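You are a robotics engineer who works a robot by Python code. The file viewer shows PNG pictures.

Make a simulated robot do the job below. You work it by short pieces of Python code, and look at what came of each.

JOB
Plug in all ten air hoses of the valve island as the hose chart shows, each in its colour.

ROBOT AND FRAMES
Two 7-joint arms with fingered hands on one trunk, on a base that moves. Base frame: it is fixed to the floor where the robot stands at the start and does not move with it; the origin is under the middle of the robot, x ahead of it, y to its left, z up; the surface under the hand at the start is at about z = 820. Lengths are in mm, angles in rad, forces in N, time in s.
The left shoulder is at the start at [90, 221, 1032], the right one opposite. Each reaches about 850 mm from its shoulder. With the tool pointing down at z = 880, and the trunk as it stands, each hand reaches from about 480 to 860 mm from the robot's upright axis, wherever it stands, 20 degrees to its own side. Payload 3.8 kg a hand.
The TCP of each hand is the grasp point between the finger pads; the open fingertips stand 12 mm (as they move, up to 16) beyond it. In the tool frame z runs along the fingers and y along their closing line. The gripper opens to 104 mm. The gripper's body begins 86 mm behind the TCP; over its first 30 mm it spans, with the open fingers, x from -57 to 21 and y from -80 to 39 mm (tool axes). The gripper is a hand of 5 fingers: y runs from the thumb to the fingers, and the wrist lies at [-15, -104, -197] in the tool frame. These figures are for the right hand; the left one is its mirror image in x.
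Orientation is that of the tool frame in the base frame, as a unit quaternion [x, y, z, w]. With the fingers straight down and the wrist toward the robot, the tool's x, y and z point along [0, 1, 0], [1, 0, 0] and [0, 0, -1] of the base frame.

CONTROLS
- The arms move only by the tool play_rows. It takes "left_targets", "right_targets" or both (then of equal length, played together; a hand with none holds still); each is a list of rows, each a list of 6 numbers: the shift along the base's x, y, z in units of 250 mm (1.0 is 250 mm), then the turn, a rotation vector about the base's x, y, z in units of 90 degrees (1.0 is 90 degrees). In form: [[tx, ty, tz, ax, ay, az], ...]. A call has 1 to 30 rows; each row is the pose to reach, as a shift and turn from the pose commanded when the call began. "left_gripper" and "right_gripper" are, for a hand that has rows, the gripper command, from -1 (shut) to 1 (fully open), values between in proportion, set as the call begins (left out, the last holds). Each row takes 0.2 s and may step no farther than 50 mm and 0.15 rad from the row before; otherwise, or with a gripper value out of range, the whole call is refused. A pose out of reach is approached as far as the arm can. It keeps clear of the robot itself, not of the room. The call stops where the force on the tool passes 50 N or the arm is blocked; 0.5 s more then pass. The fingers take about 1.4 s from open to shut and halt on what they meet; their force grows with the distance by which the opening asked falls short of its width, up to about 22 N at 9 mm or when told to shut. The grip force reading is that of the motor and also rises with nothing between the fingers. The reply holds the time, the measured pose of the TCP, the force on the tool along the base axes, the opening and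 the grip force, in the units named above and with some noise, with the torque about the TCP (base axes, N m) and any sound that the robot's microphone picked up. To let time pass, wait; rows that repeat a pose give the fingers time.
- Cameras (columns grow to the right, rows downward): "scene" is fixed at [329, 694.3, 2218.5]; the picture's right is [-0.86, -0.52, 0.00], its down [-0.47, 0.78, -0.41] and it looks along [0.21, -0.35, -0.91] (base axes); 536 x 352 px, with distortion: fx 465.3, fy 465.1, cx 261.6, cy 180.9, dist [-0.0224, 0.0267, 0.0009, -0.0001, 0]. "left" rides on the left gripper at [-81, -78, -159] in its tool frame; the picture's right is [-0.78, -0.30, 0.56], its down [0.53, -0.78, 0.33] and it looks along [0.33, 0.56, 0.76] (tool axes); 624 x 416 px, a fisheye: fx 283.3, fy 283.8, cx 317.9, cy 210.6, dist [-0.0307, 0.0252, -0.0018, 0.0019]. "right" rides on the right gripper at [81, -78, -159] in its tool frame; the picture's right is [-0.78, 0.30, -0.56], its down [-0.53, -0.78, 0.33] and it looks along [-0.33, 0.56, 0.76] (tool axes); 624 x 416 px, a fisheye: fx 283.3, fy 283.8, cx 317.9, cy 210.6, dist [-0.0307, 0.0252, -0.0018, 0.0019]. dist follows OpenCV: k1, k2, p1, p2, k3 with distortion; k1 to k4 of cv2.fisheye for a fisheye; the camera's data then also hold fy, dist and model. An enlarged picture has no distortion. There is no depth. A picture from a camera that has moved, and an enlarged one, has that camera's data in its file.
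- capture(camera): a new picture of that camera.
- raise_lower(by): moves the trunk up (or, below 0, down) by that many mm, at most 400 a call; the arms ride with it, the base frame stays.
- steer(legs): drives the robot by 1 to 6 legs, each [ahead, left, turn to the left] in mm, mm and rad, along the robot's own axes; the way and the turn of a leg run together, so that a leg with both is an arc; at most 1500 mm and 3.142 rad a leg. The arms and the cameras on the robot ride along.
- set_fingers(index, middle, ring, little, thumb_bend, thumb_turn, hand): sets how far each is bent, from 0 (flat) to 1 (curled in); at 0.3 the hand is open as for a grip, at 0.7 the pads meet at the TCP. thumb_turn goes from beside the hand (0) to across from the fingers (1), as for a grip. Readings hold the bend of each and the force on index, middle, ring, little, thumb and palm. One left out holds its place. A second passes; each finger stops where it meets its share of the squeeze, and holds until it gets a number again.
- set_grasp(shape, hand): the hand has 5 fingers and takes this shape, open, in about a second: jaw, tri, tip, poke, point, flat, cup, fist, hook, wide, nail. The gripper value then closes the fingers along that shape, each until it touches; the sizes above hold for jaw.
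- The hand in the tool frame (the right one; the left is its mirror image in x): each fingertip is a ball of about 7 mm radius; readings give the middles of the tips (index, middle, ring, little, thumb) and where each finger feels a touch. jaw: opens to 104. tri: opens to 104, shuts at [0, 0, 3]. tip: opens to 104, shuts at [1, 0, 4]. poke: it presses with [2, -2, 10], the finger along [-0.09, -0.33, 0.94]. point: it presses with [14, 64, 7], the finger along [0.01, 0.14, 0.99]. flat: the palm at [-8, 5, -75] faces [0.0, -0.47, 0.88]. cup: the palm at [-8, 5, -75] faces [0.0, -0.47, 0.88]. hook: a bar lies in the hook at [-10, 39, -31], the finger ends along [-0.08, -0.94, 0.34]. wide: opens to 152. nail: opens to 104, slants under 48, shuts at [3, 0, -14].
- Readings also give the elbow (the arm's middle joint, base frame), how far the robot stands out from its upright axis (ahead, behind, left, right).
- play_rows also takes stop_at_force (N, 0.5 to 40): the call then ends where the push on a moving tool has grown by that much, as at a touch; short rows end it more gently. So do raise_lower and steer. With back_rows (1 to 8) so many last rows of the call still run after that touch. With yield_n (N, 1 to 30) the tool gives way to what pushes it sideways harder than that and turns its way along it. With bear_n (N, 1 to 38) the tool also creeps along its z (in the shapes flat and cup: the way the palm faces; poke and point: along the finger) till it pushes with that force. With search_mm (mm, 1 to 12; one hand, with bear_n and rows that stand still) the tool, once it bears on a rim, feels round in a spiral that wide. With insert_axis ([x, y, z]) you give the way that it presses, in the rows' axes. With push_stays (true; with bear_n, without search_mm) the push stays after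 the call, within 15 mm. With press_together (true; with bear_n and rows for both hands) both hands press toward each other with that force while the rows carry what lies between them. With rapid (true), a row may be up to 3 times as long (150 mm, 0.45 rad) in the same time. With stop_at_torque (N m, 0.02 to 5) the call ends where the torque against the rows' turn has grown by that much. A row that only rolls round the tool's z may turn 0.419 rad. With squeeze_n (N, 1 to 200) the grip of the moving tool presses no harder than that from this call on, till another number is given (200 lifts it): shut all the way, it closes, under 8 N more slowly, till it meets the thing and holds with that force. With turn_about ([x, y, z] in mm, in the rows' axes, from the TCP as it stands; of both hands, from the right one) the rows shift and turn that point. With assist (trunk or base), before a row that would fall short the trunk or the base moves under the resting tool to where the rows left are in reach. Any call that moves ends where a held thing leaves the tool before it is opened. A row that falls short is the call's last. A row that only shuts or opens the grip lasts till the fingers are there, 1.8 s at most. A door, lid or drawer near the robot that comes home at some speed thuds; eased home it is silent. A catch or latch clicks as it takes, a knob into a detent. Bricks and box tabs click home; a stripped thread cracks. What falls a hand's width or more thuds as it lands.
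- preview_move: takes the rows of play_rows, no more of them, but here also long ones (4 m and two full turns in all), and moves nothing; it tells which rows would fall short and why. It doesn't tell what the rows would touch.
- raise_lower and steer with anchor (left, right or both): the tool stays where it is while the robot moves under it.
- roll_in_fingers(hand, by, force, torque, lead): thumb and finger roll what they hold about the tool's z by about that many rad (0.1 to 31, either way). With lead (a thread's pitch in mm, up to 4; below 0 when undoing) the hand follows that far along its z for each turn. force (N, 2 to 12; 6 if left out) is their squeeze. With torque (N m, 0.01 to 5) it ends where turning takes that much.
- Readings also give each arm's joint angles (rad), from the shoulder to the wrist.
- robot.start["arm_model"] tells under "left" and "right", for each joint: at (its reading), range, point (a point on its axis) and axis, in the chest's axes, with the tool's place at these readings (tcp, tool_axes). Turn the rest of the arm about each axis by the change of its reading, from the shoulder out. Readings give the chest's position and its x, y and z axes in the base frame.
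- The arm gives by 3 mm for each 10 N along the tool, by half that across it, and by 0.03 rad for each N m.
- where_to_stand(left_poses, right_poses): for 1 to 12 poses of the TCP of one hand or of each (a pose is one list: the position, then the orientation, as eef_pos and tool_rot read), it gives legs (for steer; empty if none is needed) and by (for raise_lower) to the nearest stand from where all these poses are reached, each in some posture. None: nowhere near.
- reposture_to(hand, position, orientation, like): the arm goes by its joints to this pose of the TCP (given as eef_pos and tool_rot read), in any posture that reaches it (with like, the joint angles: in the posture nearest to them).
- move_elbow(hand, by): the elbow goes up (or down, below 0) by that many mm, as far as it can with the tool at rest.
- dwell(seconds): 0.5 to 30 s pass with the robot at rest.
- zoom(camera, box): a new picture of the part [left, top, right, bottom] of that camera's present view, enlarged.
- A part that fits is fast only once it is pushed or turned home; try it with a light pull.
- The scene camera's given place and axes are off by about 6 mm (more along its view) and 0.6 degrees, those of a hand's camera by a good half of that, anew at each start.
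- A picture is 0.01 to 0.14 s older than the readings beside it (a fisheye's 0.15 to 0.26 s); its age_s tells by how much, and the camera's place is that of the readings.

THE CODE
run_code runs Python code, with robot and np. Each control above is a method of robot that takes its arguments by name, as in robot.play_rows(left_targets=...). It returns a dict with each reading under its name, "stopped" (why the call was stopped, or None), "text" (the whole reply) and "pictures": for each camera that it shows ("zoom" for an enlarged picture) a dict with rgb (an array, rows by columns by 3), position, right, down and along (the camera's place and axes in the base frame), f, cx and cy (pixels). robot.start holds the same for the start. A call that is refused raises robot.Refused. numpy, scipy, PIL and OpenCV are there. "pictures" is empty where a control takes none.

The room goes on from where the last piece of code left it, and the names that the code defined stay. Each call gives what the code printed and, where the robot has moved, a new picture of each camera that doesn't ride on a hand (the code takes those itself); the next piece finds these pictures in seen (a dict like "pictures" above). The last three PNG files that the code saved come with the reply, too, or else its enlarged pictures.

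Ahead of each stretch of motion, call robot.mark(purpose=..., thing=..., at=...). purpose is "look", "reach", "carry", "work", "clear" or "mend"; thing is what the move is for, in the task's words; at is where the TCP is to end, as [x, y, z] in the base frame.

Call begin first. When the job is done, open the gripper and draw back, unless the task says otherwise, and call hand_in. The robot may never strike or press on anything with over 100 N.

Request:
begin()

```text
The code runs in /workdir/runs/start0.
time: 0.0
left_eef_pos: [464.2, 281.5, 1086.8]
left_tool_rot: [0.706, 0.708, 0.001, 0.0]
left_ft_force: [0.5, 0.3, -0.9]
left_torque: [-0.02, -0.01, -0.01]
left_gripper_width: 103.8
left_finger_force: 0.0
left_shape: jaw
left_bend: [0.3, 0.3, 0.3, 0.3, 0.3, 0.97]
left_finger forces: [0.0, 0.0, 0.0, 0.0, 0.0, 0.1]
left_fingertips: [[-5.4, 58.0, 3.1], [11.5, 58.8, 3.8], [27.2, 60.5, -0.5], [43.0, 57.3, -19.1], [0.0, -59.0, 2.1]]
left_joint angles: [1.667, 1.07, -0.478, 2.039, 1.367, -2.011, 0.716]
left_elbow: [246.4, 473.3, 1026.8]
right_eef_pos: [549.4, -57.0, 1107.9]
right_tool_rot: [0.707, 0.707, 0.0, 0.0]
right_ft_force: [-0.9, 0.1, 0.5]
right_torque: [-0.03, -0.02, 0.03]
right_gripper_width: 103.6
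right_finger_force: 0.1
right_shape: jaw
right_bend: [0.3, 0.3, 0.3, 0.3, 0.3, 0.97]
right_finger forces: [0.0, 0.0, 0.0, 0.1, 0.1, 0.0]
right_fingertips: [[5.5, 57.9, 3.0], [-11.0, 59.3, 3.6], [-27.5, 59.2, -0.2], [-43.6, 57.2, -19.2], [-0.2, -59.1, 2.4]]
right_joint angles: [2.105, 0.449, -1.052, 1.62, -1.932, 1.904, -2.126]
right_elbow: [354.9, -324.0, 1114.5]
trunk travel left (down, up): [-125.0, 331.0]
robot x, y, heading: [-1.0, 1.7, -0.003]
stands out: [625.0, 316.0, 550.0, 401.0]
chest position: [52.8, 0.2, 1042.4]
chest axes: [[0.9592, 0.0, -0.2826], [0.0, 1.0, -0.0001], [0.2826, 0.0001, 0.9592]]
at 0 s; pictures: scene
```

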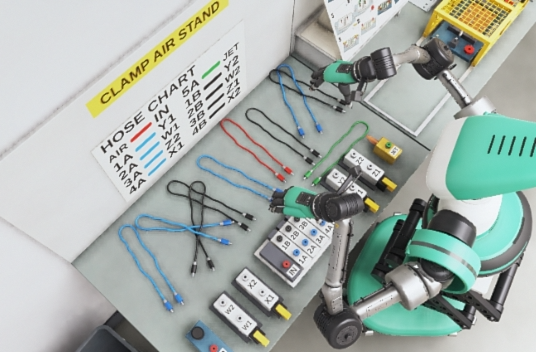

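```python
import cv2, json
from PIL import Image
print(robot.start.keys())
def save(p,name): Image.fromarray(p['rgb']).save(name)
r=robot.zoom(camera='scene',box=[80,30,260,210]); print(r['text']); print(r['pictures'].keys()); p=r['pictures']['zoom']; print(p['rgb'].shape,{k:v for k,v in p.items() if k!='rgb'}); save(p,'z1.png')
for c in ['left','right']:
    r=robot.capture(camera=c); p=r['pictures'][c]; save(p,c+'.png'); print({k:v for k,v in p.items() if k!='rgb'})
print(robot.start['arm_model'])
```

```text
dict_keys(['stopped', 'text', 'time', 'left_eef_pos', 'left_tool_rot', 'left_ft_force', 'left_torque', 'left_gripper_width', 'left_finger_force', 'left_shape', 'left_bend', 'left_finger forces', 'left_fingertips', 'left_joint angles', 'left_elbow', 'right_eef_pos', 'right_tool_rot', 'right_ft_force', 'right_torque', 'right_gripper_width', 'right_finger_force', 'right_shape', 'right_bend', 'right_finger forces', 'right_fingertips', 'right_joint angles', 'right_elbow', 'trunk travel left (down, up)', 'robot x, y, heading', 'stands out', 'chest position', 'chest axes', 'pictures', 'arm_model'])
1.94 times; it has an f, cx and cy of its own
dict_keys(['zoom'])
(351, 536, 3) {'position': array([ 329. ,  694.3, 2218.5]), 'right': array([-0.8554, -0.518 ,  0.    ]), 'down': array([-0.4736,  0.7821, -0.4051]), 'along': array([ 0.2098, -0.3465, -0.9143]), 'f': 902.7, 'cx': 446.3, 'cy': 294.4, 'age_s': 0.071}
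{'position': array([ 385.8,  200.2, 1244.5]), 'right': array([-0.2965, -0.7763, -0.5563]), 'down': array([-0.777 ,  0.5348, -0.3321]), 'along': array([ 0.5553,  0.3338, -0.7617]), 'f': 283.3, 'cx': 317.9, 'cy': 210.6, 'fy': 283.8, 'dist': array([-0.0307,  0.0252, -0.0018,  0.0019]), 'model': 'fisheye', 'age_s': 0.244}
{'position': array([ 470.8,   23.8, 1266.8]), 'right': array([ 0.2965, -0.7755,  0.5574]), 'down': array([-0.7771, -0.5351, -0.3312]), 'along': array([ 0.555 , -0.335 , -0.7613]), 'f': 283.3, 'cx': 317.9, 'cy': 210.6, 'fy': 283.8, 'dist': array([-0.0307,  0.0252, -0.0018,  0.0019]), 'model': 'fisheye', 'age_s': 0.175}
{'left': {'at': [1.66731, 1.07024, -0.47839, 2.03907, 1.36642, -2.0101, 0.71489], 'range': [[-1.15192, 2.96706], [-0.40143, 2.56563], [-2.56563, 2.56563], [0.03491, 2.51327], [-2.86234, 2.86234], [-2.00713, 2.00713], [-3.00197, 3.00197]], 'point': [[39.6, 152.0, 0.2], [39.6, 221.0, 0.2], [81.4, 297.9, 4.3], [188.4, 470.7, 41.1], [212.2, 428.6, 138.8], [227.0, 296.4, 317.8], [271.2, 296.4, 285.0]], 'axis': [[0.0, -1.0, -0.0001], [-0.0968, -0.0001, 0.9953], [-0.4777, -0.8773, -0.0465], [0.8197, -0.4261, -0.3828], [-0.0664, 0.5931, -0.8024], [-0.3906, -0.7554, -0.5261], [-0.8028, -0.0002, 0.5963]], 'slides': [False, False, False, False, False, False, False], 'tcp': [382.9, 281.4, 158.0], 'tool_axes': [[-0.0004, 1.0, -0.0002], [0.9593, 0.0004, 0.2823], [0.2823, -0.0001, -0.9593]]}, 'right': {'at': [2.10434, 0.44855, -1.05191, 1.62036, -1.93173, 1.90503, -2.12546], 'range': [[-1.15192, 2.96706], [-0.40143, 2.56563], [-2.56563, 2.56563], [0.03491, 2.51327], [-2.86234, 2.86234], [-2.00713, 2.00713], [-3.00197, 3.00197]], 'point': [[39.6, -152.2, 0.2], [39.6, -221.2, 0.2], [107.6, -259.2, 40.3], [268.2, -324.6, 152.4], [294.7, -252.0, 229.3], [302.1,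 -73.0, 362.0], [346.3, -72.9, 329.2]], 'axis': [[0.0, -1.0, -0.0001], [0.5089, 0.0001, -0.8608], [0.7757, -0.4336, 0.4586], [-0.627, -0.447, 0.638], [0.0332, 0.803, 0.5951], [-0.5067, 0.5267, -0.6825], [0.8029, 0.0001, -0.5961]], 'slides': [False, False, False, False, False, False, False], 'tcp': [458.1, -57.9, 202.3], 'tool_axes': [[0.0, 1.0, 0.0001], [0.9593, 0.0, 0.2825], [0.2825, 0.0001, -0.9593]]}}
at 0 s; pictures: z1.png, left.png, right.png
```

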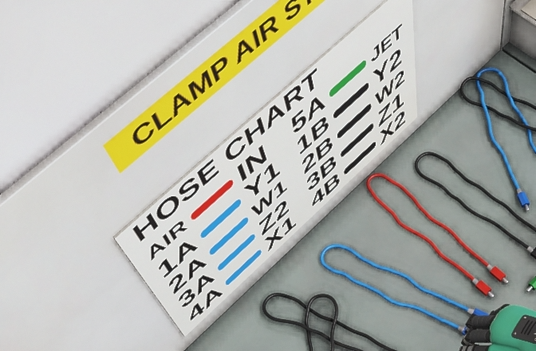

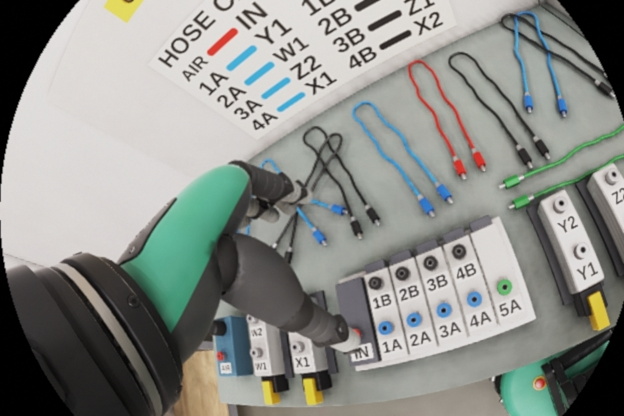

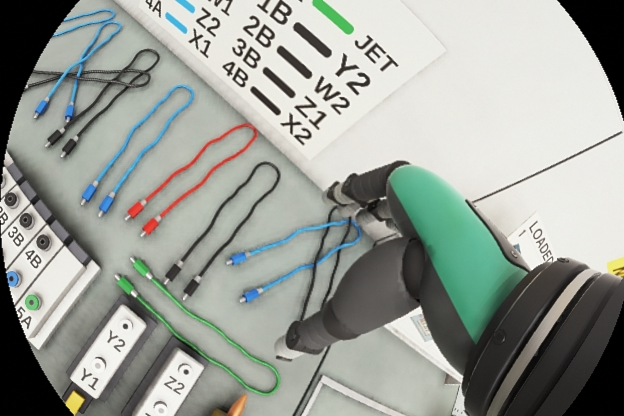

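```python
def zoom(cam,box,name=None):
    r=robot.zoom(camera=cam,box=box); p=r['pictures']['zoom']
    if name: save(p,name)
    return p
p=zoom('left',[400,140,520,220],'z1.png'); print(p['rgb'].shape,{k:v for k,v in p.items() if k!='rgb'})
p=zoom('left',[330,210,540,370],'z2.png')
p=zoom('right',[70,170,250,310],'z3.png')
```

```text
(624, 624, 3) {'position': array([ 385.8,  200.2, 1244.5]), 'right': array([-0.2965, -0.7763, -0.5563]), 'down': array([-0.777 ,  0.5348, -0.3321]), 'along': array([ 0.5553,  0.3338, -0.7617]), 'f': 1034.8, 'cx': -309.8, 'cy': 453.6, 'age_s': 0.244}
at 0 s; pictures: z1.png, z2.png, z3.png
```

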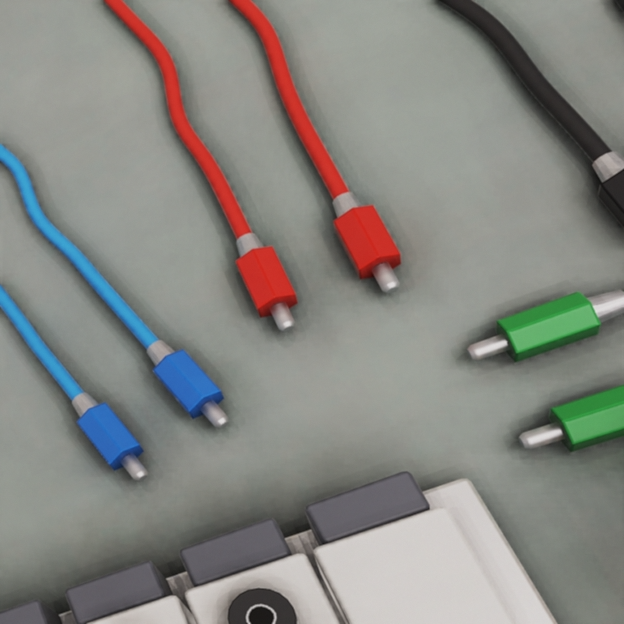

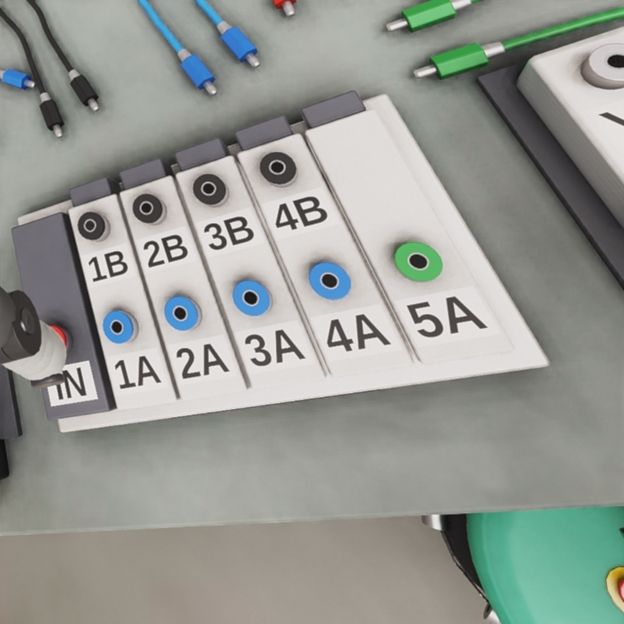

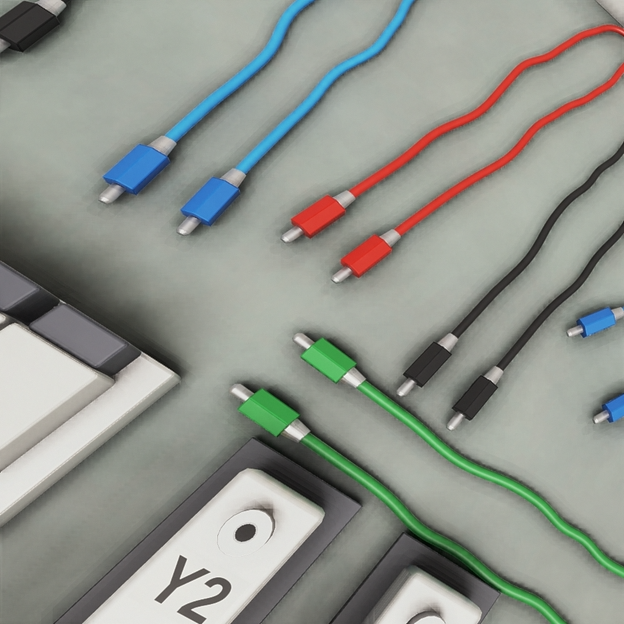

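```python
p=zoom('scene',[100,150,290,340],'z1.png'); print(p['rgb'].shape)
p=zoom('scene',[230,40,420,230],'z2.png')
p=zoom('scene',[170,200,350,352],'z3.png')
```

```text
(351, 536, 3)
at 0 s; pictures: z1.png, z2.png, z3.png
```

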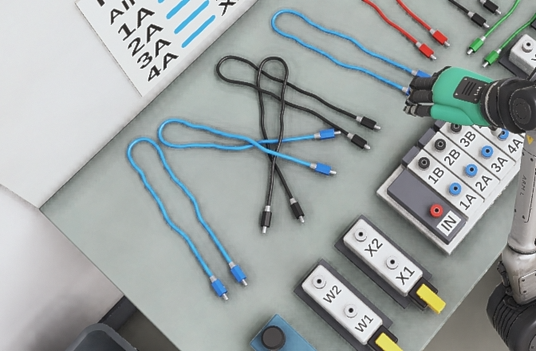

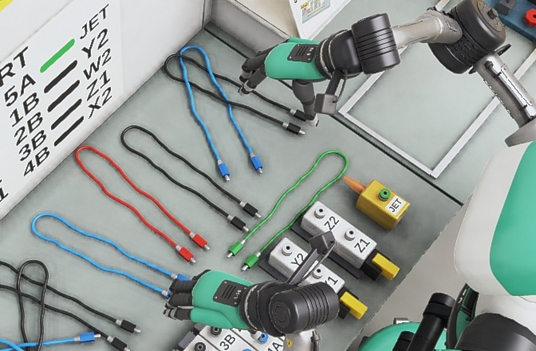

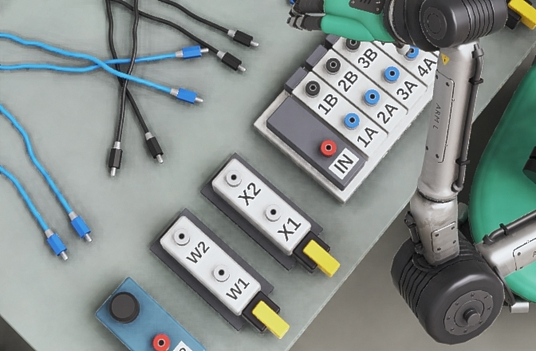

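```python
from scipy.spatial.transform import Rotation as Rot
def cam_R(p): return np.array([p['right'],p['down'],p['along']],float)
def project(p,X):
    X=np.asarray(X,float); sh=X.shape[:-1]; X=X.reshape(-1,3)
    c=(X-p['position'])@cam_R(p).T
    fx=p['f']; fy=p.get('fy',fx)
    if p.get('model')=='fisheye':
        r=np.hypot(c[:,0],c[:,1]); th=np.arctan2(r,c[:,2]); k=p['dist']
        td=th*(1+k[0]*th**2+k[1]*th**4+k[2]*th**6+k[3]*th**8)
        s=td/np.maximum(r,1e-9); u=c[:,0]*s; v=c[:,1]*s
    else:
        u=c[:,0]/c[:,2]; v=c[:,1]/c[:,2]
        if 'dist' in p and p['dist'] is not None:
            k1,k2,p1,p2,k3=p['dist']; r2=u*u+v*v; d=1+k1*r2+k2*r2**2+k3*r2**3
            u,v=u*d+2*p1*u*v+p2*(r2+2*u*u), v*d+p1*(r2+2*v*v)+2*p2*u*v
    return np.stack([fx*u+p['cx'],fy*v+p['cy']],-1).reshape(*sh,2)
def ray(p,uv):
    fx=p['f']; fy=p.get('fy',fx)
    x=(uv[0]-p['cx'])/fx; y=(uv[1]-p['cy'])/fy
    if p.get('model')=='fisheye':
        td=np.hypot(x,y); k=p['dist']; th=td
        for _ in range(30): th=td/(1+k[0]*th**2+k[1]*th**4+k[2]*th**6+k[3]*th**8)
        s=np.sin(th)/max(td,1e-9); d=np.array([x*s,y*s,np.cos(th)])
    else:
        u,v=x,y
        if 'dist' in p and p['dist'] is not None:
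            k1,k2,p1,p2,k3=p['dist']
            for _ in range(20):
                r2=u*u+v*v; dd=1+k1*r2+k2*r2**2+k3*r2**3
                u=(x-2*p1*u*v-p2*(r2+2*u*u))/dd; v=(y-p1*(r2+2*v*v)-2*p2*u*v)/dd
        d=np.array([u,v,1.])
    d=cam_R(p).T@d
    return d/np.linalg.norm(d)
def onz(p,uv,z):
    d=ray(p,uv); o=np.array(p['position'],float); return o+d*(z-o[2])/d[2]
def tri(obs):
    A=np.zeros((3,3)); b=np.zeros(3)
    for p,uv in obs:
        d=ray(p,uv); M=np.eye(3)-np.outer(d,d); A+=M; b+=M@p['position']
    X=np.linalg.solve(A,b)
    return X,[float(np.linalg.norm(np.cross(ray(p,uv),X-p['position']))) for p,uv in obs]
def topmap(p,z,xr,yr,s=1.0,grid=50):
    # picture: up = +x, left = +y
    xs=np.arange(xr[1],xr[0],-1/s); ys=np.arange(yr[1],yr[0],-1/s)
    Y,X=np.meshgrid(ys,xs)
    uv=project(p,np.stack([X,Y,np.full_like(X,z)],-1)).astype(np.float32)
    im=cv2.remap(p['rgb'],uv[...,0],uv[...,1],cv2.INTER_CUBIC)
    if grid:
        ov=im.copy()
        for x in range(int(np.ceil(xr[0]/grid))*grid,int(xr[1])+1,grid):
            r=int(round((xr[1]-x)*s)); cv2.line(ov,(0,r),(im.shape[1],r),(255,255,0),1)
        for y in range(int(np.ceil(yr[0]/grid))*grid,int(yr[1])+1,grid):
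            c=int(round((yr[1]-y)*s)); cv2.line(ov,(c,0),(c,im.shape[0]),(255,255,0),1)
        im=cv2.addWeighted(ov,0.3,im,0.7,0)
        for x in range(int(np.ceil(xr[0]/grid))*grid,int(xr[1])+1,grid):
            r=int(round((xr[1]-x)*s)); cv2.putText(im,str(x),(2,r-2),0,0.4,(200,0,0),1)
        for y in range(int(np.ceil(yr[0]/grid))*grid,int(yr[1])+1,grid):
            c=int(round((yr[1]-y)*s)); cv2.putText(im,str(y),(c+1,12),0,0.35,(200,0,0),1)
    return im
S0=robot.capture(camera='scene')['pictures']['scene']
print({k:v for k,v in S0.items() if k!='rgb'})
L0=robot.capture(camera='left')['pictures']['left']; R0=robot.capture(camera='right')['pictures']['right']
for n,p in [('m1',S0),('m2',L0),('m3',R0)]:
    Image.fromarray(topmap(p,826,(200,1000),(-500,900),1.0)).save(n+'.png')
```

```text
{'position': array([ 329. ,  694.3, 2218.5]), 'right': array([-0.8554, -0.518 ,  0.    ]), 'down': array([-0.4736,  0.7821, -0.4051]), 'along': array([ 0.2098, -0.3465, -0.9143]), 'f': 465.3, 'cx': 261.6, 'cy': 180.9, 'fy': 465.1, 'dist': array([-0.0224,  0.0267,  0.0009, -0.0001,  0.    ]), 'model': 'radial', 'age_s': 0.071}
at 0 s; pictures: m1.png, m2.png, m3.png
```

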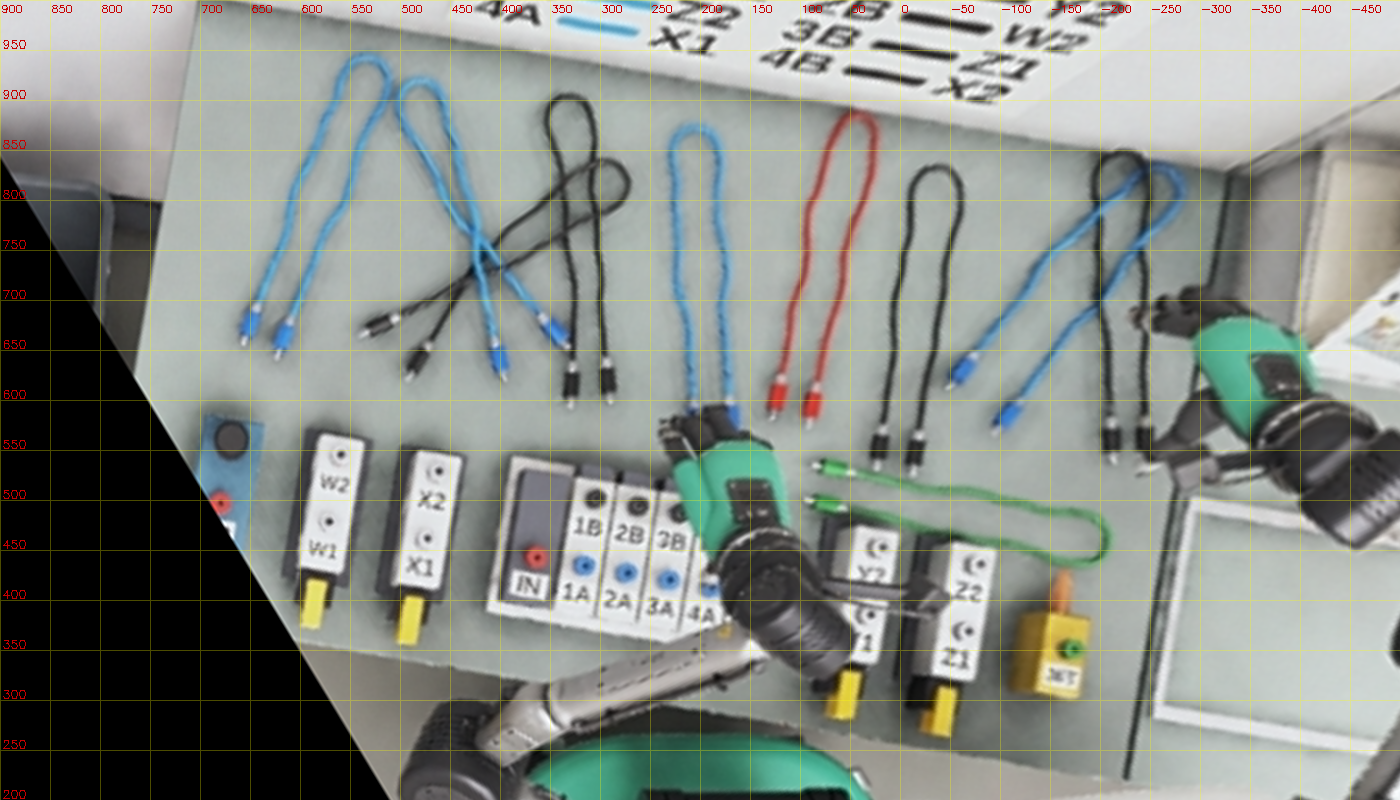

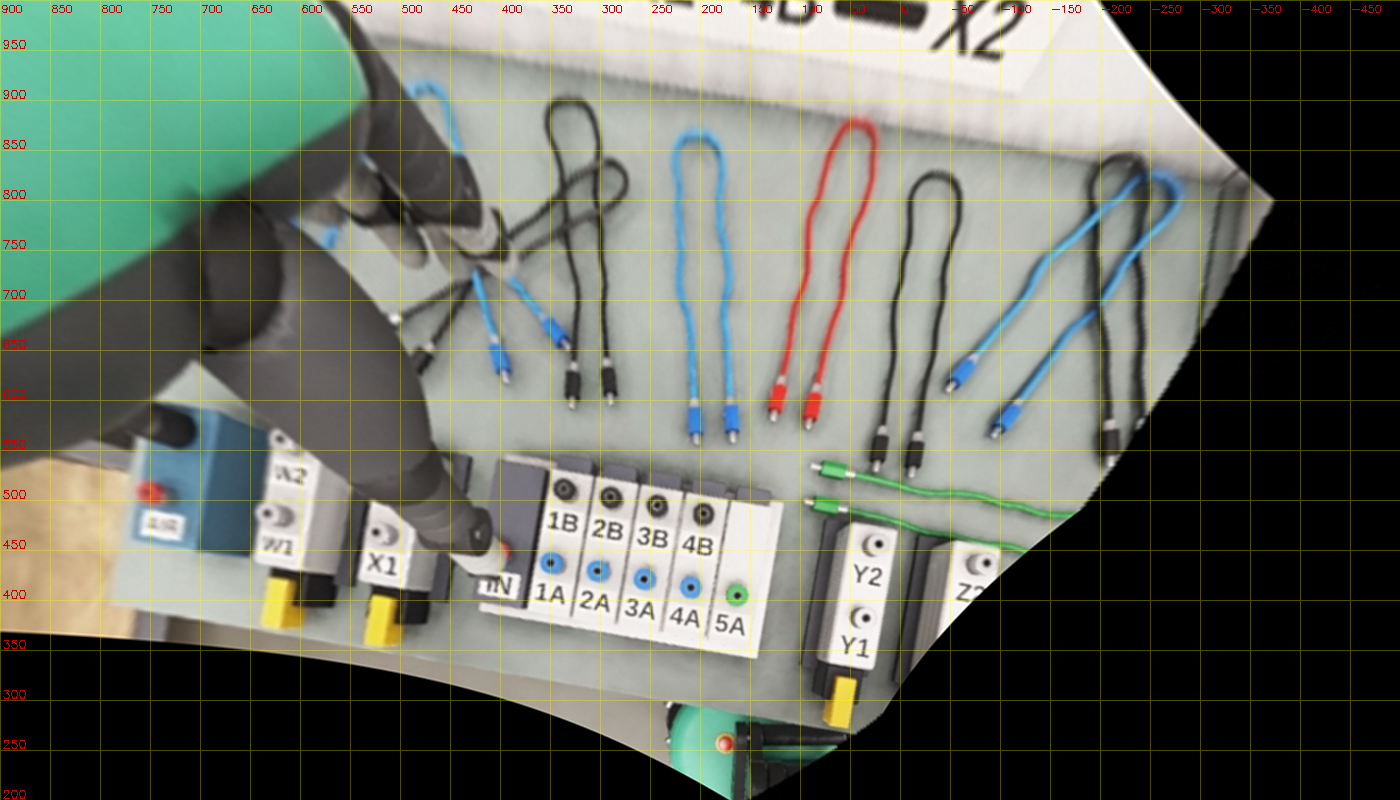

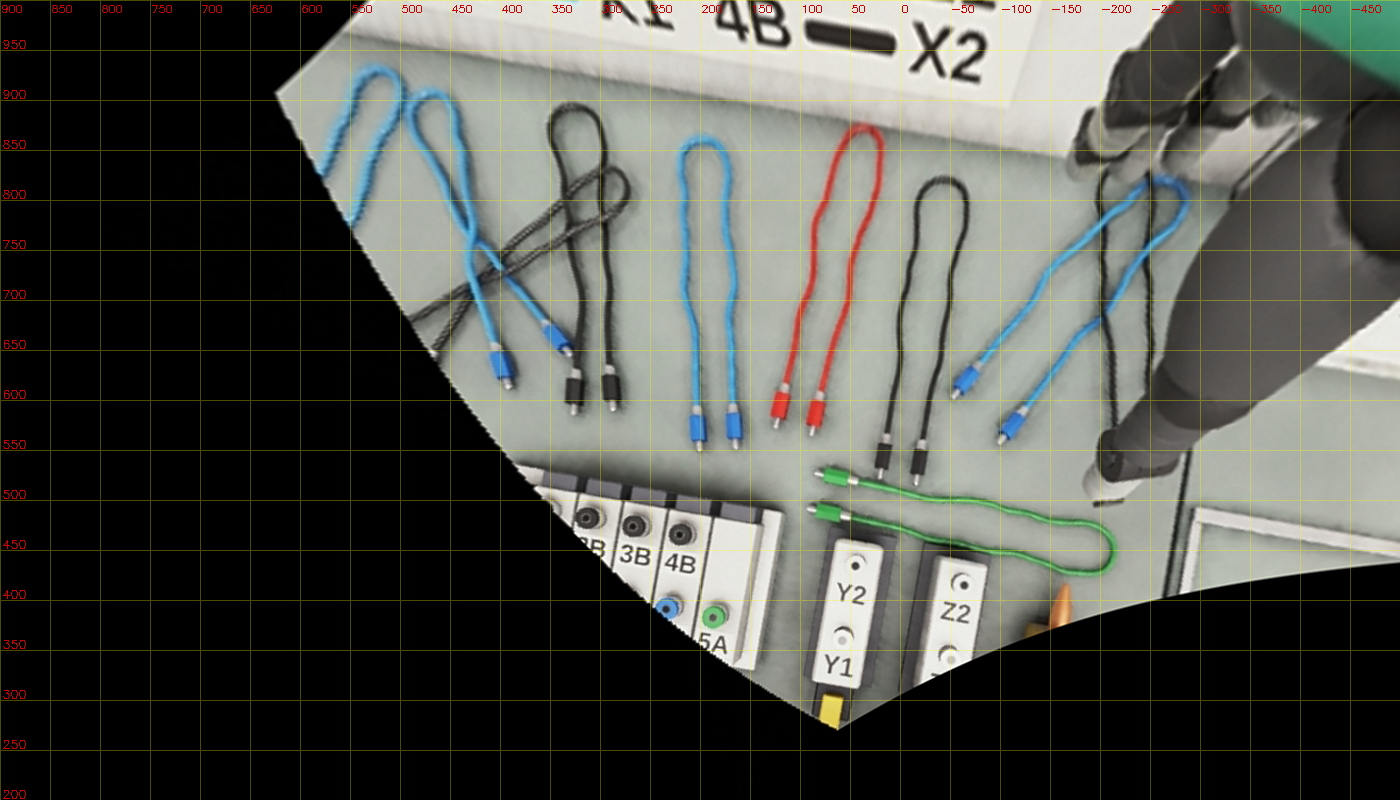

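```python
import time
def zoom_at(cam,X,half,name=None,base=None):
    if base is None: base=robot.capture(camera=cam)['pictures'][cam]
    u,v=project(base,np.array(X,float))
    H,W=base['rgb'].shape[:2]
    hw=half; hh=half*(H/W if cam=='scene' else 1)
    box=[float(max(0,u-hw)),float(max(0,v-hh)),float(min(W,u+hw)),float(min(H,v+hh))]
    return zoom(cam,box,name)
t=time.time()
p=zoom_at('right',[515,68,828],22,'z1.png',R0); print(p['f'],time.time()-t)
p=zoom_at('left',[590,105,828],22,'z2.png',L0); print(p['f'])
p=zoom('left',[140,0,460,150],'z3.png')
```

```text
2225.1 2.0092105865478516
2327.8
at 0 s; pictures: z1.png, z2.png, z3.png
```

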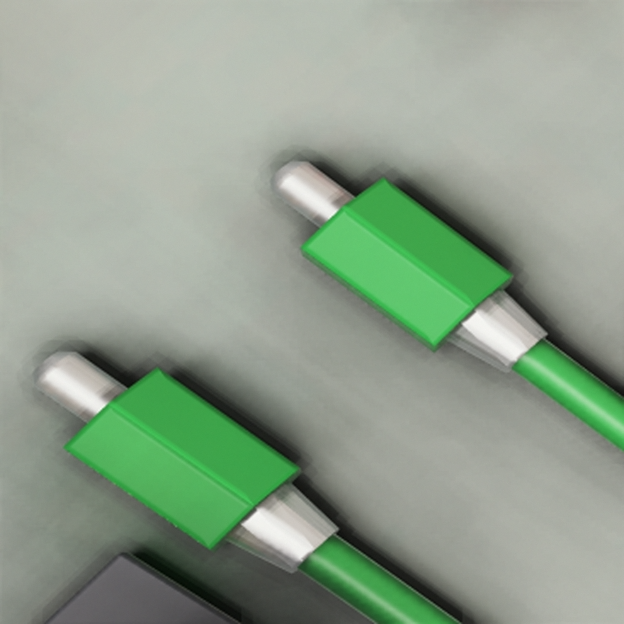

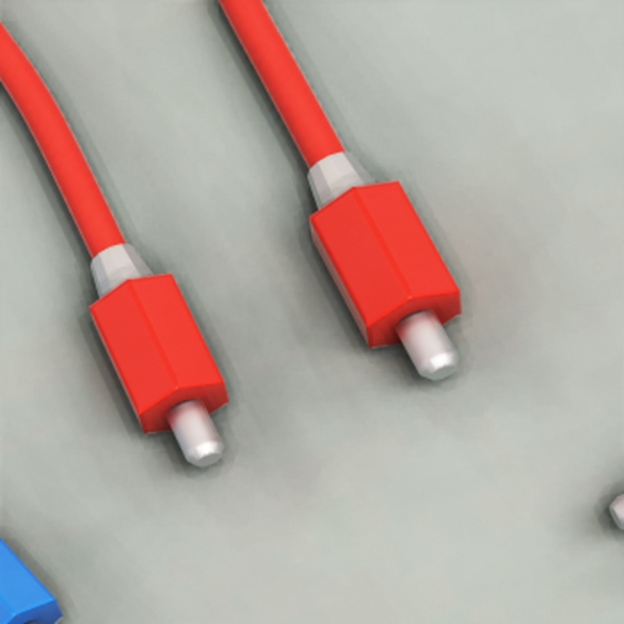

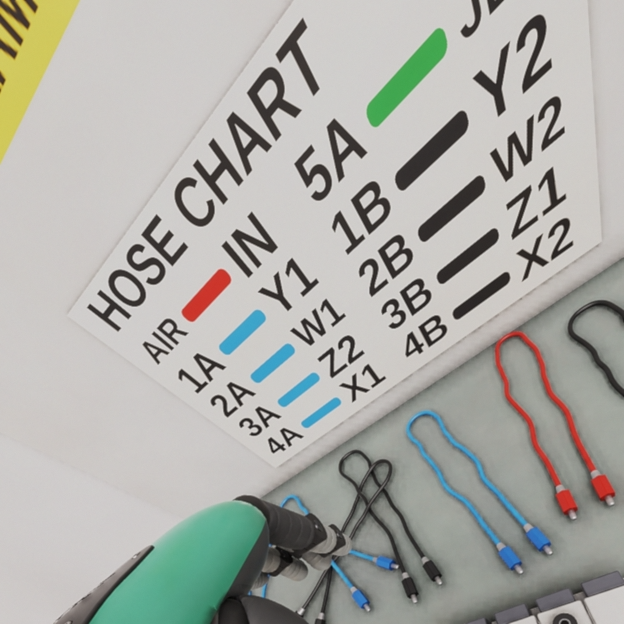

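```python
def tiles(cam,boxes):
    return [zoom(cam,b) for b in boxes]
def scene_tiles(x0=96,x1=420,y0=50,y1=352,w=108,h=71):
    out=[]
    nx=int(np.ceil((x1-x0)/(w-8))); ny=int(np.ceil((y1-y0)/(h-6)))
    for i in range(nx):
        for j in range(ny):
            a=x0+(x1-x0-w)*i/max(nx-1,1); b=y0+(y1-y0-h)*j/max(ny-1,1)
            out.append(zoom('scene',[a,b,a+w,b+h]))
    return out
def topmosaic(ps,z,xr,yr,s=1.0,grid=50):
    xs=np.arange(xr[1],xr[0],-1/s); ys=np.arange(yr[1],yr[0],-1/s)
    Y,X=np.meshgrid(ys,xs); P=np.stack([X,Y,np.full_like(X,z)],-1)
    im=np.zeros(X.shape+(3,),np.uint8); best=np.zeros(X.shape)
    for p in ps:
        uv=project(p,P).astype(np.float32); H,W=p['rgb'].shape[:2]
        m=np.minimum(np.minimum(uv[...,0],W-1-uv[...,0]),np.minimum(uv[...,1],H-1-uv[...,1]))
        if (m>best).any():
            t=cv2.remap(p['rgb'],uv[...,0],uv[...,1],cv2.INTER_LINEAR); k=m>best; im[k]=t[k]; best[k]=m[k]
    if grid:
        ov=im.copy()
        for x in range(int(np.ceil(xr[0]/grid))*grid,int(xr[1])+1,grid):
            r=int(round((xr[1]-x)*s)); cv2.line(ov,(0,r),(im.shape[1],r),(255,255,0),1)
        for y in range(int(np.ceil(yr[0]/grid))*grid,int(yr[1])+1,grid):
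            c=int(round((yr[1]-y)*s)); cv2.line(ov,(c,0),(c,im.shape[0]),(255,255,0),1)
        im=cv2.addWeighted(ov,0.25,im,0.75,0)
        for x in range(int(np.ceil(xr[0]/grid))*grid,int(xr[1])+1,grid):
            r=int(round((xr[1]-x)*s)); cv2.putText(im,str(x),(2,r-2),0,0.4,(200,0,0),1)
        for y in range(int(np.ceil(yr[0]/grid))*grid,int(yr[1])+1,grid):
            c=int(round((yr[1]-y)*s)); cv2.putText(im,str(y),(c+1,12),0,0.35,(200,0,0),1)
    return im
t=time.time()
ST0=scene_tiles(); print(len(ST0),time.time()-t)
Image.fromarray(topmosaic(ST0,828,(300,980),(180,760),2.0)).save('m1.png')
Image.fromarray(topmosaic(ST0,828,(230,920),(-320,260),2.0)).save('m2.png')
```

```text
20 14.199043035507202
at 0 s; pictures: m1.png, m2.png
```

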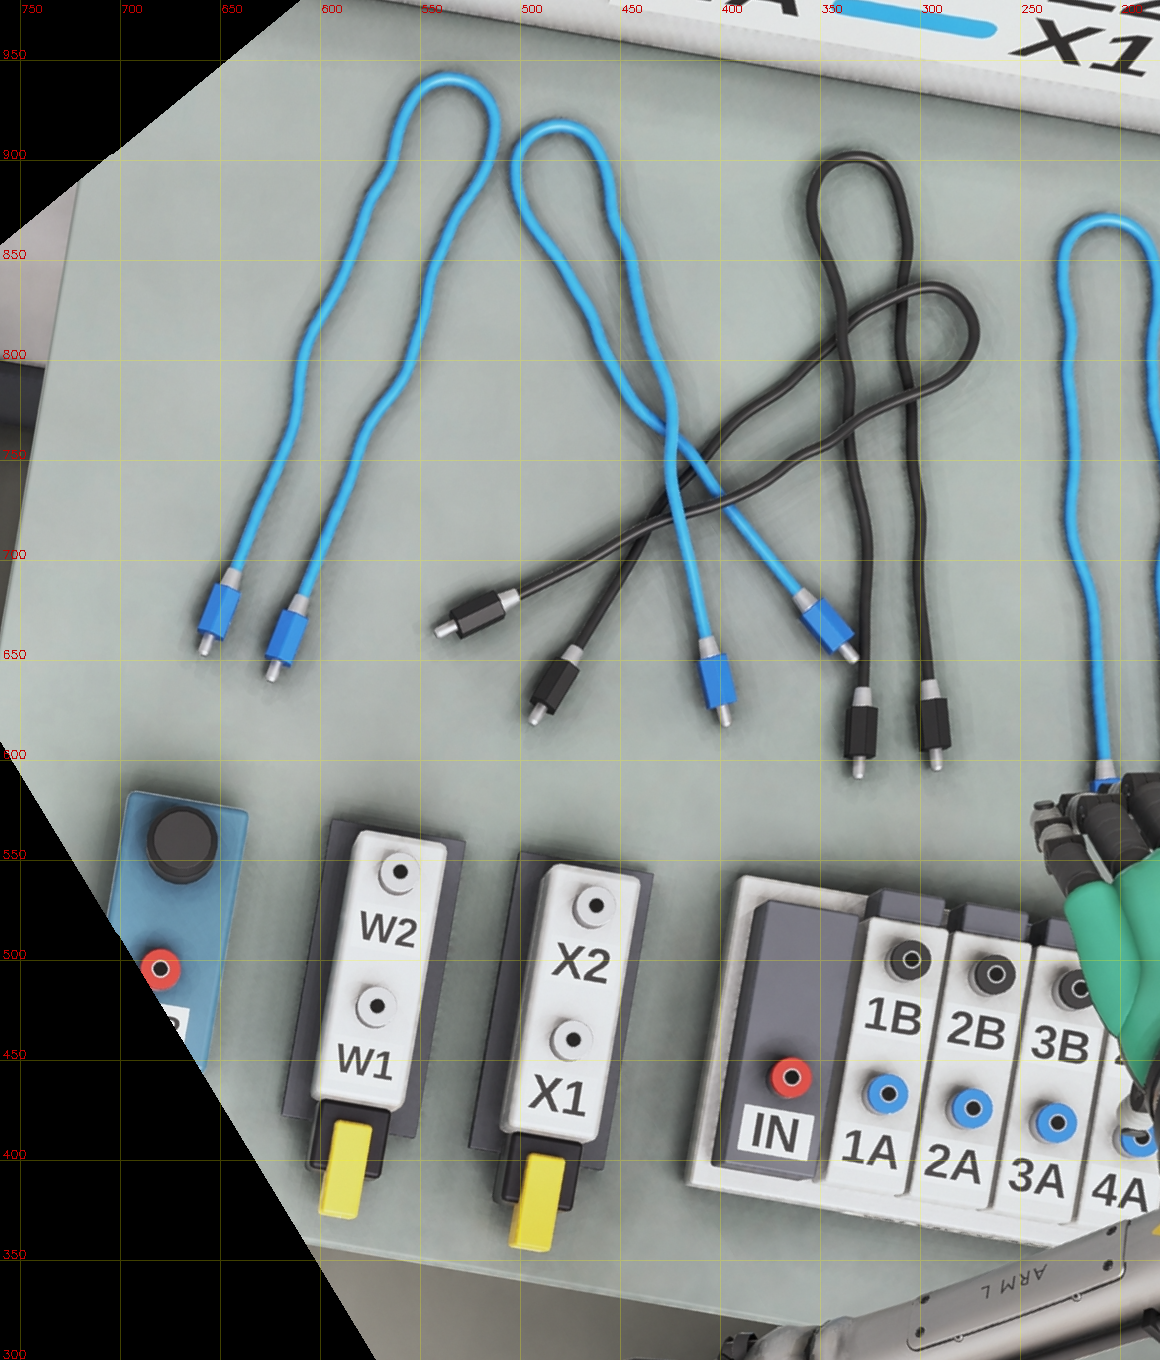

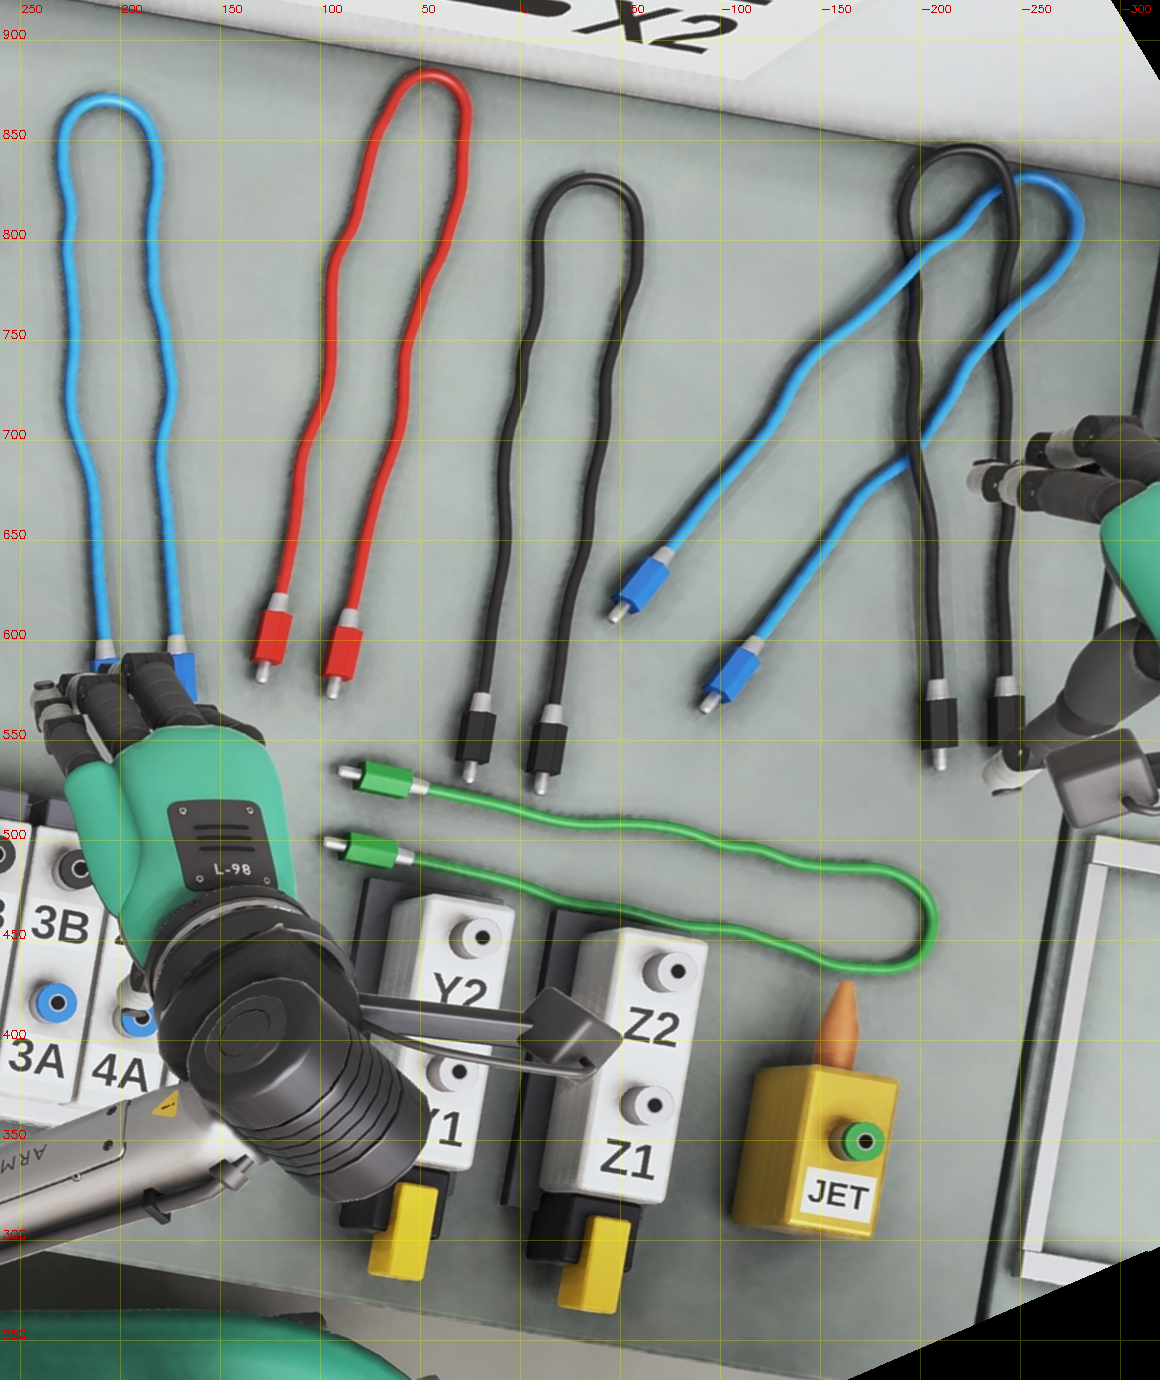

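```python
# rough port places as seen by the scene camera on plane z=828
rough={'AIR':(495.5,680),'W2':(544,560),'W1':(477,571.5),'X2':(527,462),'X1':(460,473.5),'IN':(441.5,364),'1A':(433,316),'2A':(426,273.5),'3A':(419,231.5),'4A':(411.5,189),'5A':(404,147),
'1B':(500,304.5),'2B':(493,262),'3B':(486,220),'4B':(478.5,177.5),'Y2':(451.5,19),'Y1':(384,30.5),'Z2':(434.5,-79),'Z1':(367.5,-67.5),'JET':(349.5,-173)}
C=S0['position']
def lift(xy,z): 
    X=np.array([xy[0],xy[1],828.]); return C+(X-C)*(z-C[2])/(828-C[2])
def patch(p,X,half=16,s=8):
    xs=X[0]+half-np.arange(2*half*s+1)/s; ys=X[1]+half-np.arange(2*half*s+1)/s
    Y,XX=np.meshgrid(ys,xs)
    uv=project(p,np.stack([XX,Y,np.full_like(XX,X[2])],-1)).astype(np.float32)
    return cv2.remap(p['rgb'],uv[...,0],uv[...,1],cv2.INTER_CUBIC)
def find_hole(p,X,half=16,s=8,rad=3.1):
    im=patch(p,X,half,s); g=im.astype(np.float32).min(-1)*0.5+im.astype(np.float32).mean(-1)*0.5
    n=int(4.4*s); yy,xx=np.mgrid[-n:n+1,-n:n+1]; r=np.hypot(xx,yy)/s
    T=np.clip((r-rad)*s*0.5+0.5,0,1).astype(np.float32); M=(r<rad+0.8).astype(np.float32)
    T=(T-(T*M).sum()/M.sum())*M; T/=np.sqrt((T*T).sum())
    num=cv2.filter2D(g,-1,T); m1=cv2.filter2D(g,-1,M); m2=cv2.filter2D(g*g,-1,M)
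    sc=num/np.sqrt(np.maximum(m2-m1*m1/M.sum(),0)+M.sum()*64)
    sc[:n]=-1; sc[-n:]=-1; sc[:,:n]=-1; sc[:,-n:]=-1
    i,j=np.unravel_index(sc.argmax(),sc.shape)
    di=0.5*(sc[i-1,j]-sc[i+1,j])/(sc[i-1,j]-2*sc[i,j]+sc[i+1,j]); dj=0.5*(sc[i,j-1]-sc[i,j+1])/(sc[i,j-1]-2*sc[i,j]+sc[i,j+1])
    P=np.array([X[0]+half-(i+di)/s,X[1]+half-(j+dj)/s,X[2]])
    im=im.copy(); cv2.circle(im,(int(j),int(i)),2,(255,255,0),-1)
    return P,float(sc[i,j]),im
def best_tile(ps,X):
    def m(p):
        u,v=project(p,X); H,W=p['rgb'].shape[:2]; return min(u,v,W-u,H-v)
    return max(ps,key=m)
def sheet(ims,labels,ncol=7,size=180):
    ims=[cv2.resize(i,(size,size),interpolation=cv2.INTER_AREA) for i in ims]
    for i,l in zip(ims,labels): cv2.putText(i,l,(2,14),0,0.5,(255,0,255),1)
    while len(ims)%ncol: ims.append(np.zeros_like(ims[0]))
    return np.vstack([np.hstack(ims[k:k+ncol]) for k in range(0,len(ims),ncol)])
det0={}
for cam,base in [('scene',S0),('left',L0),('right',R0)]:
    ims=[];ls=[]
    for n,xy in rough.items():
        X=lift(xy,876)
        u,v=project(base,X)
        if cam!='scene':
            if not(5<u<619 and 5<v<411): continue
            p=zoom_at(cam,X,30,None,base)
        else: p=best_tile(ST0,X)
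        P,sc,im=find_hole(p,X,half=20); det0[cam,n]=(p,P,sc); ims.append(im); ls.append('%s %.2f'%(n,sc))
    Image.fromarray(sheet(ims,ls)).save('s_'+cam+'.png')
```

```text
at 0 s; pictures: s_scene.png, s_left.png, s_right.png
```

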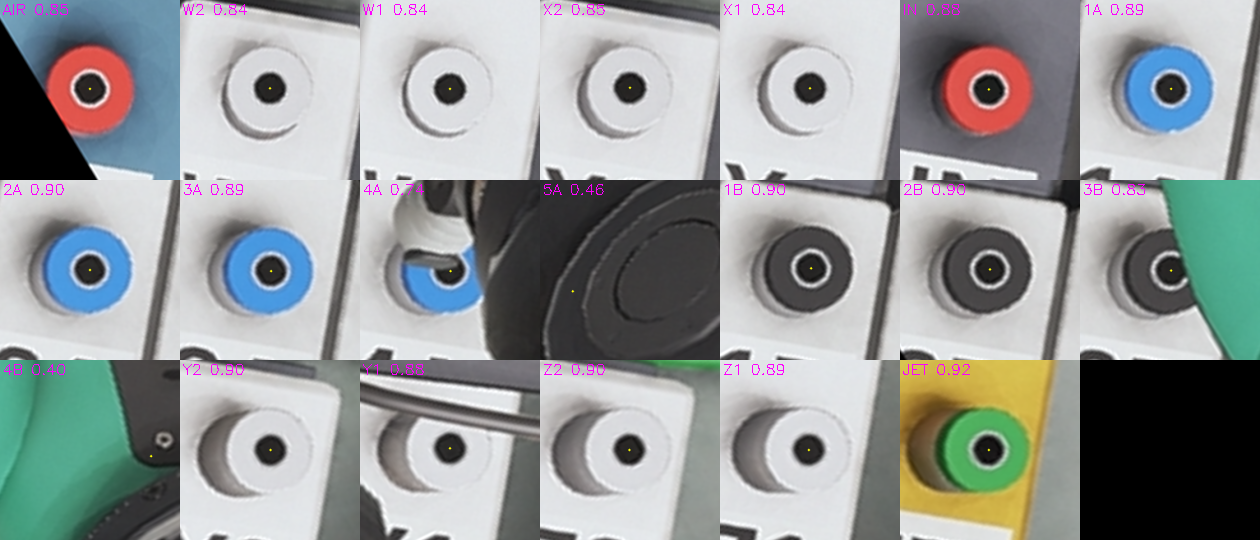

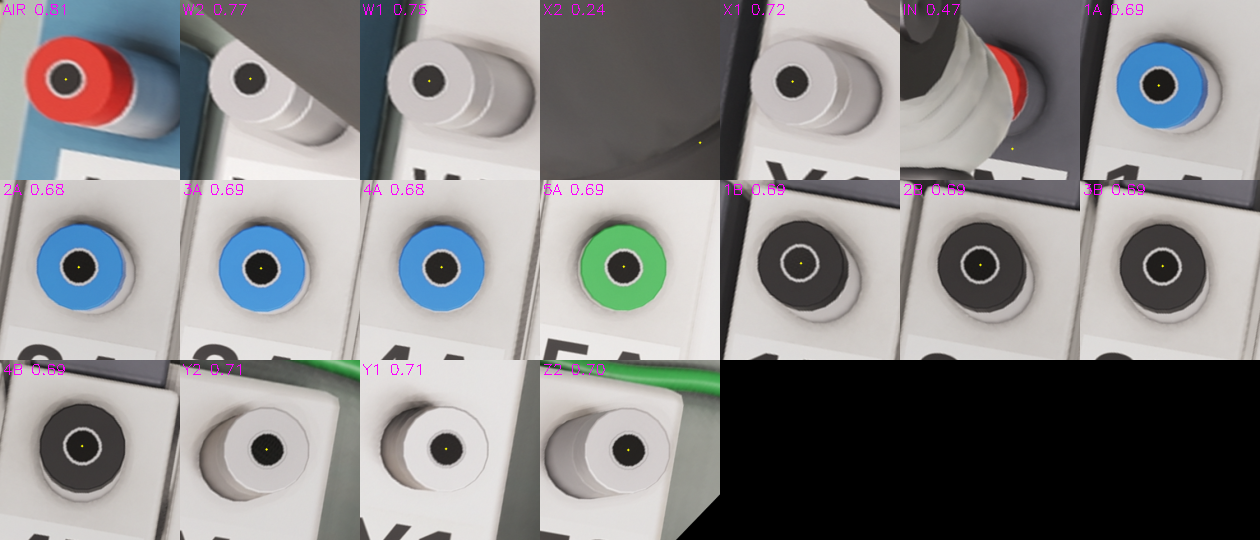

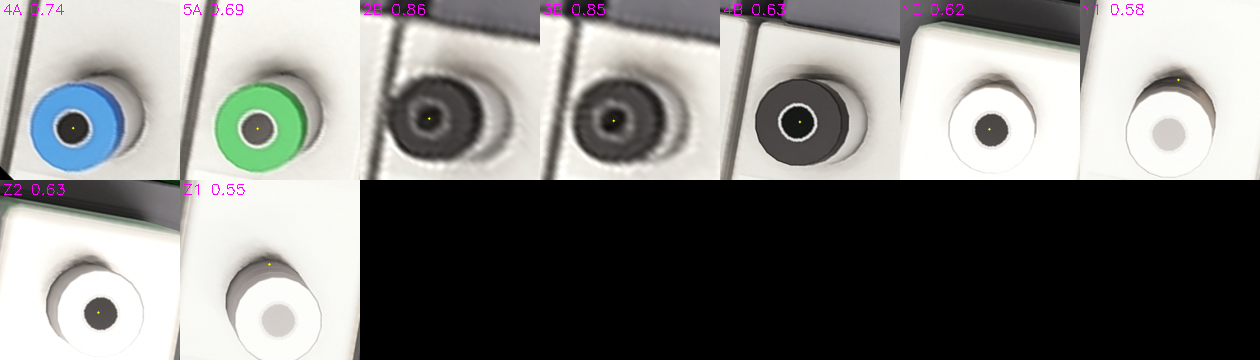

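```python
from scipy.optimize import least_squares
for k,(p,P,sc) in list(det0.items()):
    P2,sc2,im=find_hole(p,P,half=8,rad=3.55); det0[k]=(p,P2,sc2)
for n in rough:
    obs=[(det0[c,n][0],project(det0[c,n][0],det0[c,n][1])) for c in ['scene','left','right'] if (c,n) in det0 and det0[c,n][2]>0.8]
    cs=[(c,round(det0[c,n][2],2)) for c in ['scene','left','right'] if (c,n) in det0]
    if len(obs)>1:
        X,e=tri(obs); print(n,X.round(1),np.round(e,1),cs)
    else: print(n,cs)
AM=robot.start['arm_model']
def fk_chest(h,q,full=False):
    m=AM[h]; R=np.eye(3); t=np.zeros(3); pts=[]; axs=[]
    for i in range(7):
        a=np.array(m['axis'][i]); a=a/np.linalg.norm(a); p=np.array(m['point'][i])
        pts.append(R@p+t); axs.append(R@a)
        Ri=Rot.from_rotvec(a*(q[i]-m['at'][i])).as_matrix()
        t=R@(p-Ri@p)+t; R=R@Ri
    P=R@np.array(m['tcp'])+t; Rt=R@np.array(m['tool_axes']).T
    return (P,Rt,np.array(pts),np.array(axs)) if full else (P,Rt)
st=robot.start
Cp=np.array(st['chest position']); CR=np.array(st['chest axes']).T
for h in ['left','right']:
    P,R,pts,ax=fk_chest(h,st[h+'_joint angles'],True); print(Cp+CR@P,(CR@R).round(2),(Cp+pts@CR.T).round(0))
```

```text
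AIR [490.2 680.4 880.2] [0.7 0.7] [('scene', 0.94), ('left', 0.95)]
W2 [536.8 564.9 880.2] [0.5 0.5] [('scene', 0.96), ('left', 0.97)]
W1 [472.2 576.1 880.2] [0.6 0.6] [('scene', 0.96), ('left', 0.97)]
X2 [('scene', 0.96), ('left', 0.22)]
X1 [455.9 481.8 880.4] [0.5 0.5] [('scene', 0.96), ('left', 0.97)]
IN [('scene', 0.93), ('left', 0.47)]
1A [429.6 330.  880.3] [0.3 0.3] [('scene', 0.93), ('left', 0.96)]
2A [422.6 289.4 880.4] [0.3 0.3] [('scene', 0.93), ('left', 0.96)]
3A [415.6 248.8 880.6] [0.2 0.2] [('scene', 0.93), ('left', 0.96)]
4A [406.1 208.  883.6] [2.5 2.5 4.9] [('scene', 0.82), ('left', 0.96), ('right', 0.96)]
5A [398.2 166.4 886.7] [3.8 3.8] [('scene', 0.34), ('left', 0.96), ('right', 0.96)]
1B [494.1 318.9 880.3] [0.2 0.2] [('scene', 0.9), ('left', 0.93)]
2B [487.  278.2 880.4] [0.2 0.2] [('scene', 0.92), ('left', 0.94), ('right', 0.74)]
3B [480.  237.6 880.7] [0.1 0.1] [('scene', 0.83), ('left', 0.94), ('right', 0.72)]
4B [468.9 195.6 885.7] [3.2 3.2] [('scene', 0.38), ('left', 0.94), ('right', 0.94)]
Y2 [444.   43.9 881.5] [2.9 2.8 5.7] [('scene', 0.94), ('left', 0.98), ('right', 0.97)]
Y1 [382.2  57.  883.3] [0.1 0.1] [('scene', 0.95), ('left', 0.98), ('right', 0.52)]
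Z2 [427.5 -50.4 881.8] [3.2 3.3 6.4] [('scene', 0.94), ('left', 0.98), ('right', 0.97)]
Z1 [('scene', 0.94), ('right', 0.54)]
JET [('scene', 0.91)]
[ 464.55859718  281.57734459 1085.61725663] [[-0.  1. -0.]
 [ 1.  0. -0.]
 [-0. -0. -1.]] [[  91.  152. 1031.]
 [  91.  221. 1031.]
 [ 132.  298. 1023.]
 [ 245.  471. 1028.]
 [ 296.  429. 1115.]
 [ 360.  297. 1283.]
 [ 393.  297. 1239.]]
[ 549.61940325  -57.79889368 1107.37610002] [[-0.  1.  0.]
 [ 1.  0.  0.]
 [ 0.  0. -1.]] [[  91. -152. 1031.]
 [  91. -221. 1031.]
 [ 167. -259. 1051.]
 [ 353. -325. 1113.]
 [ 400. -252. 1179.]
 [ 445.  -73. 1305.]
 [ 478.  -73. 1261.]]
at 0 s; pictures: none, as the robot has not moved
```

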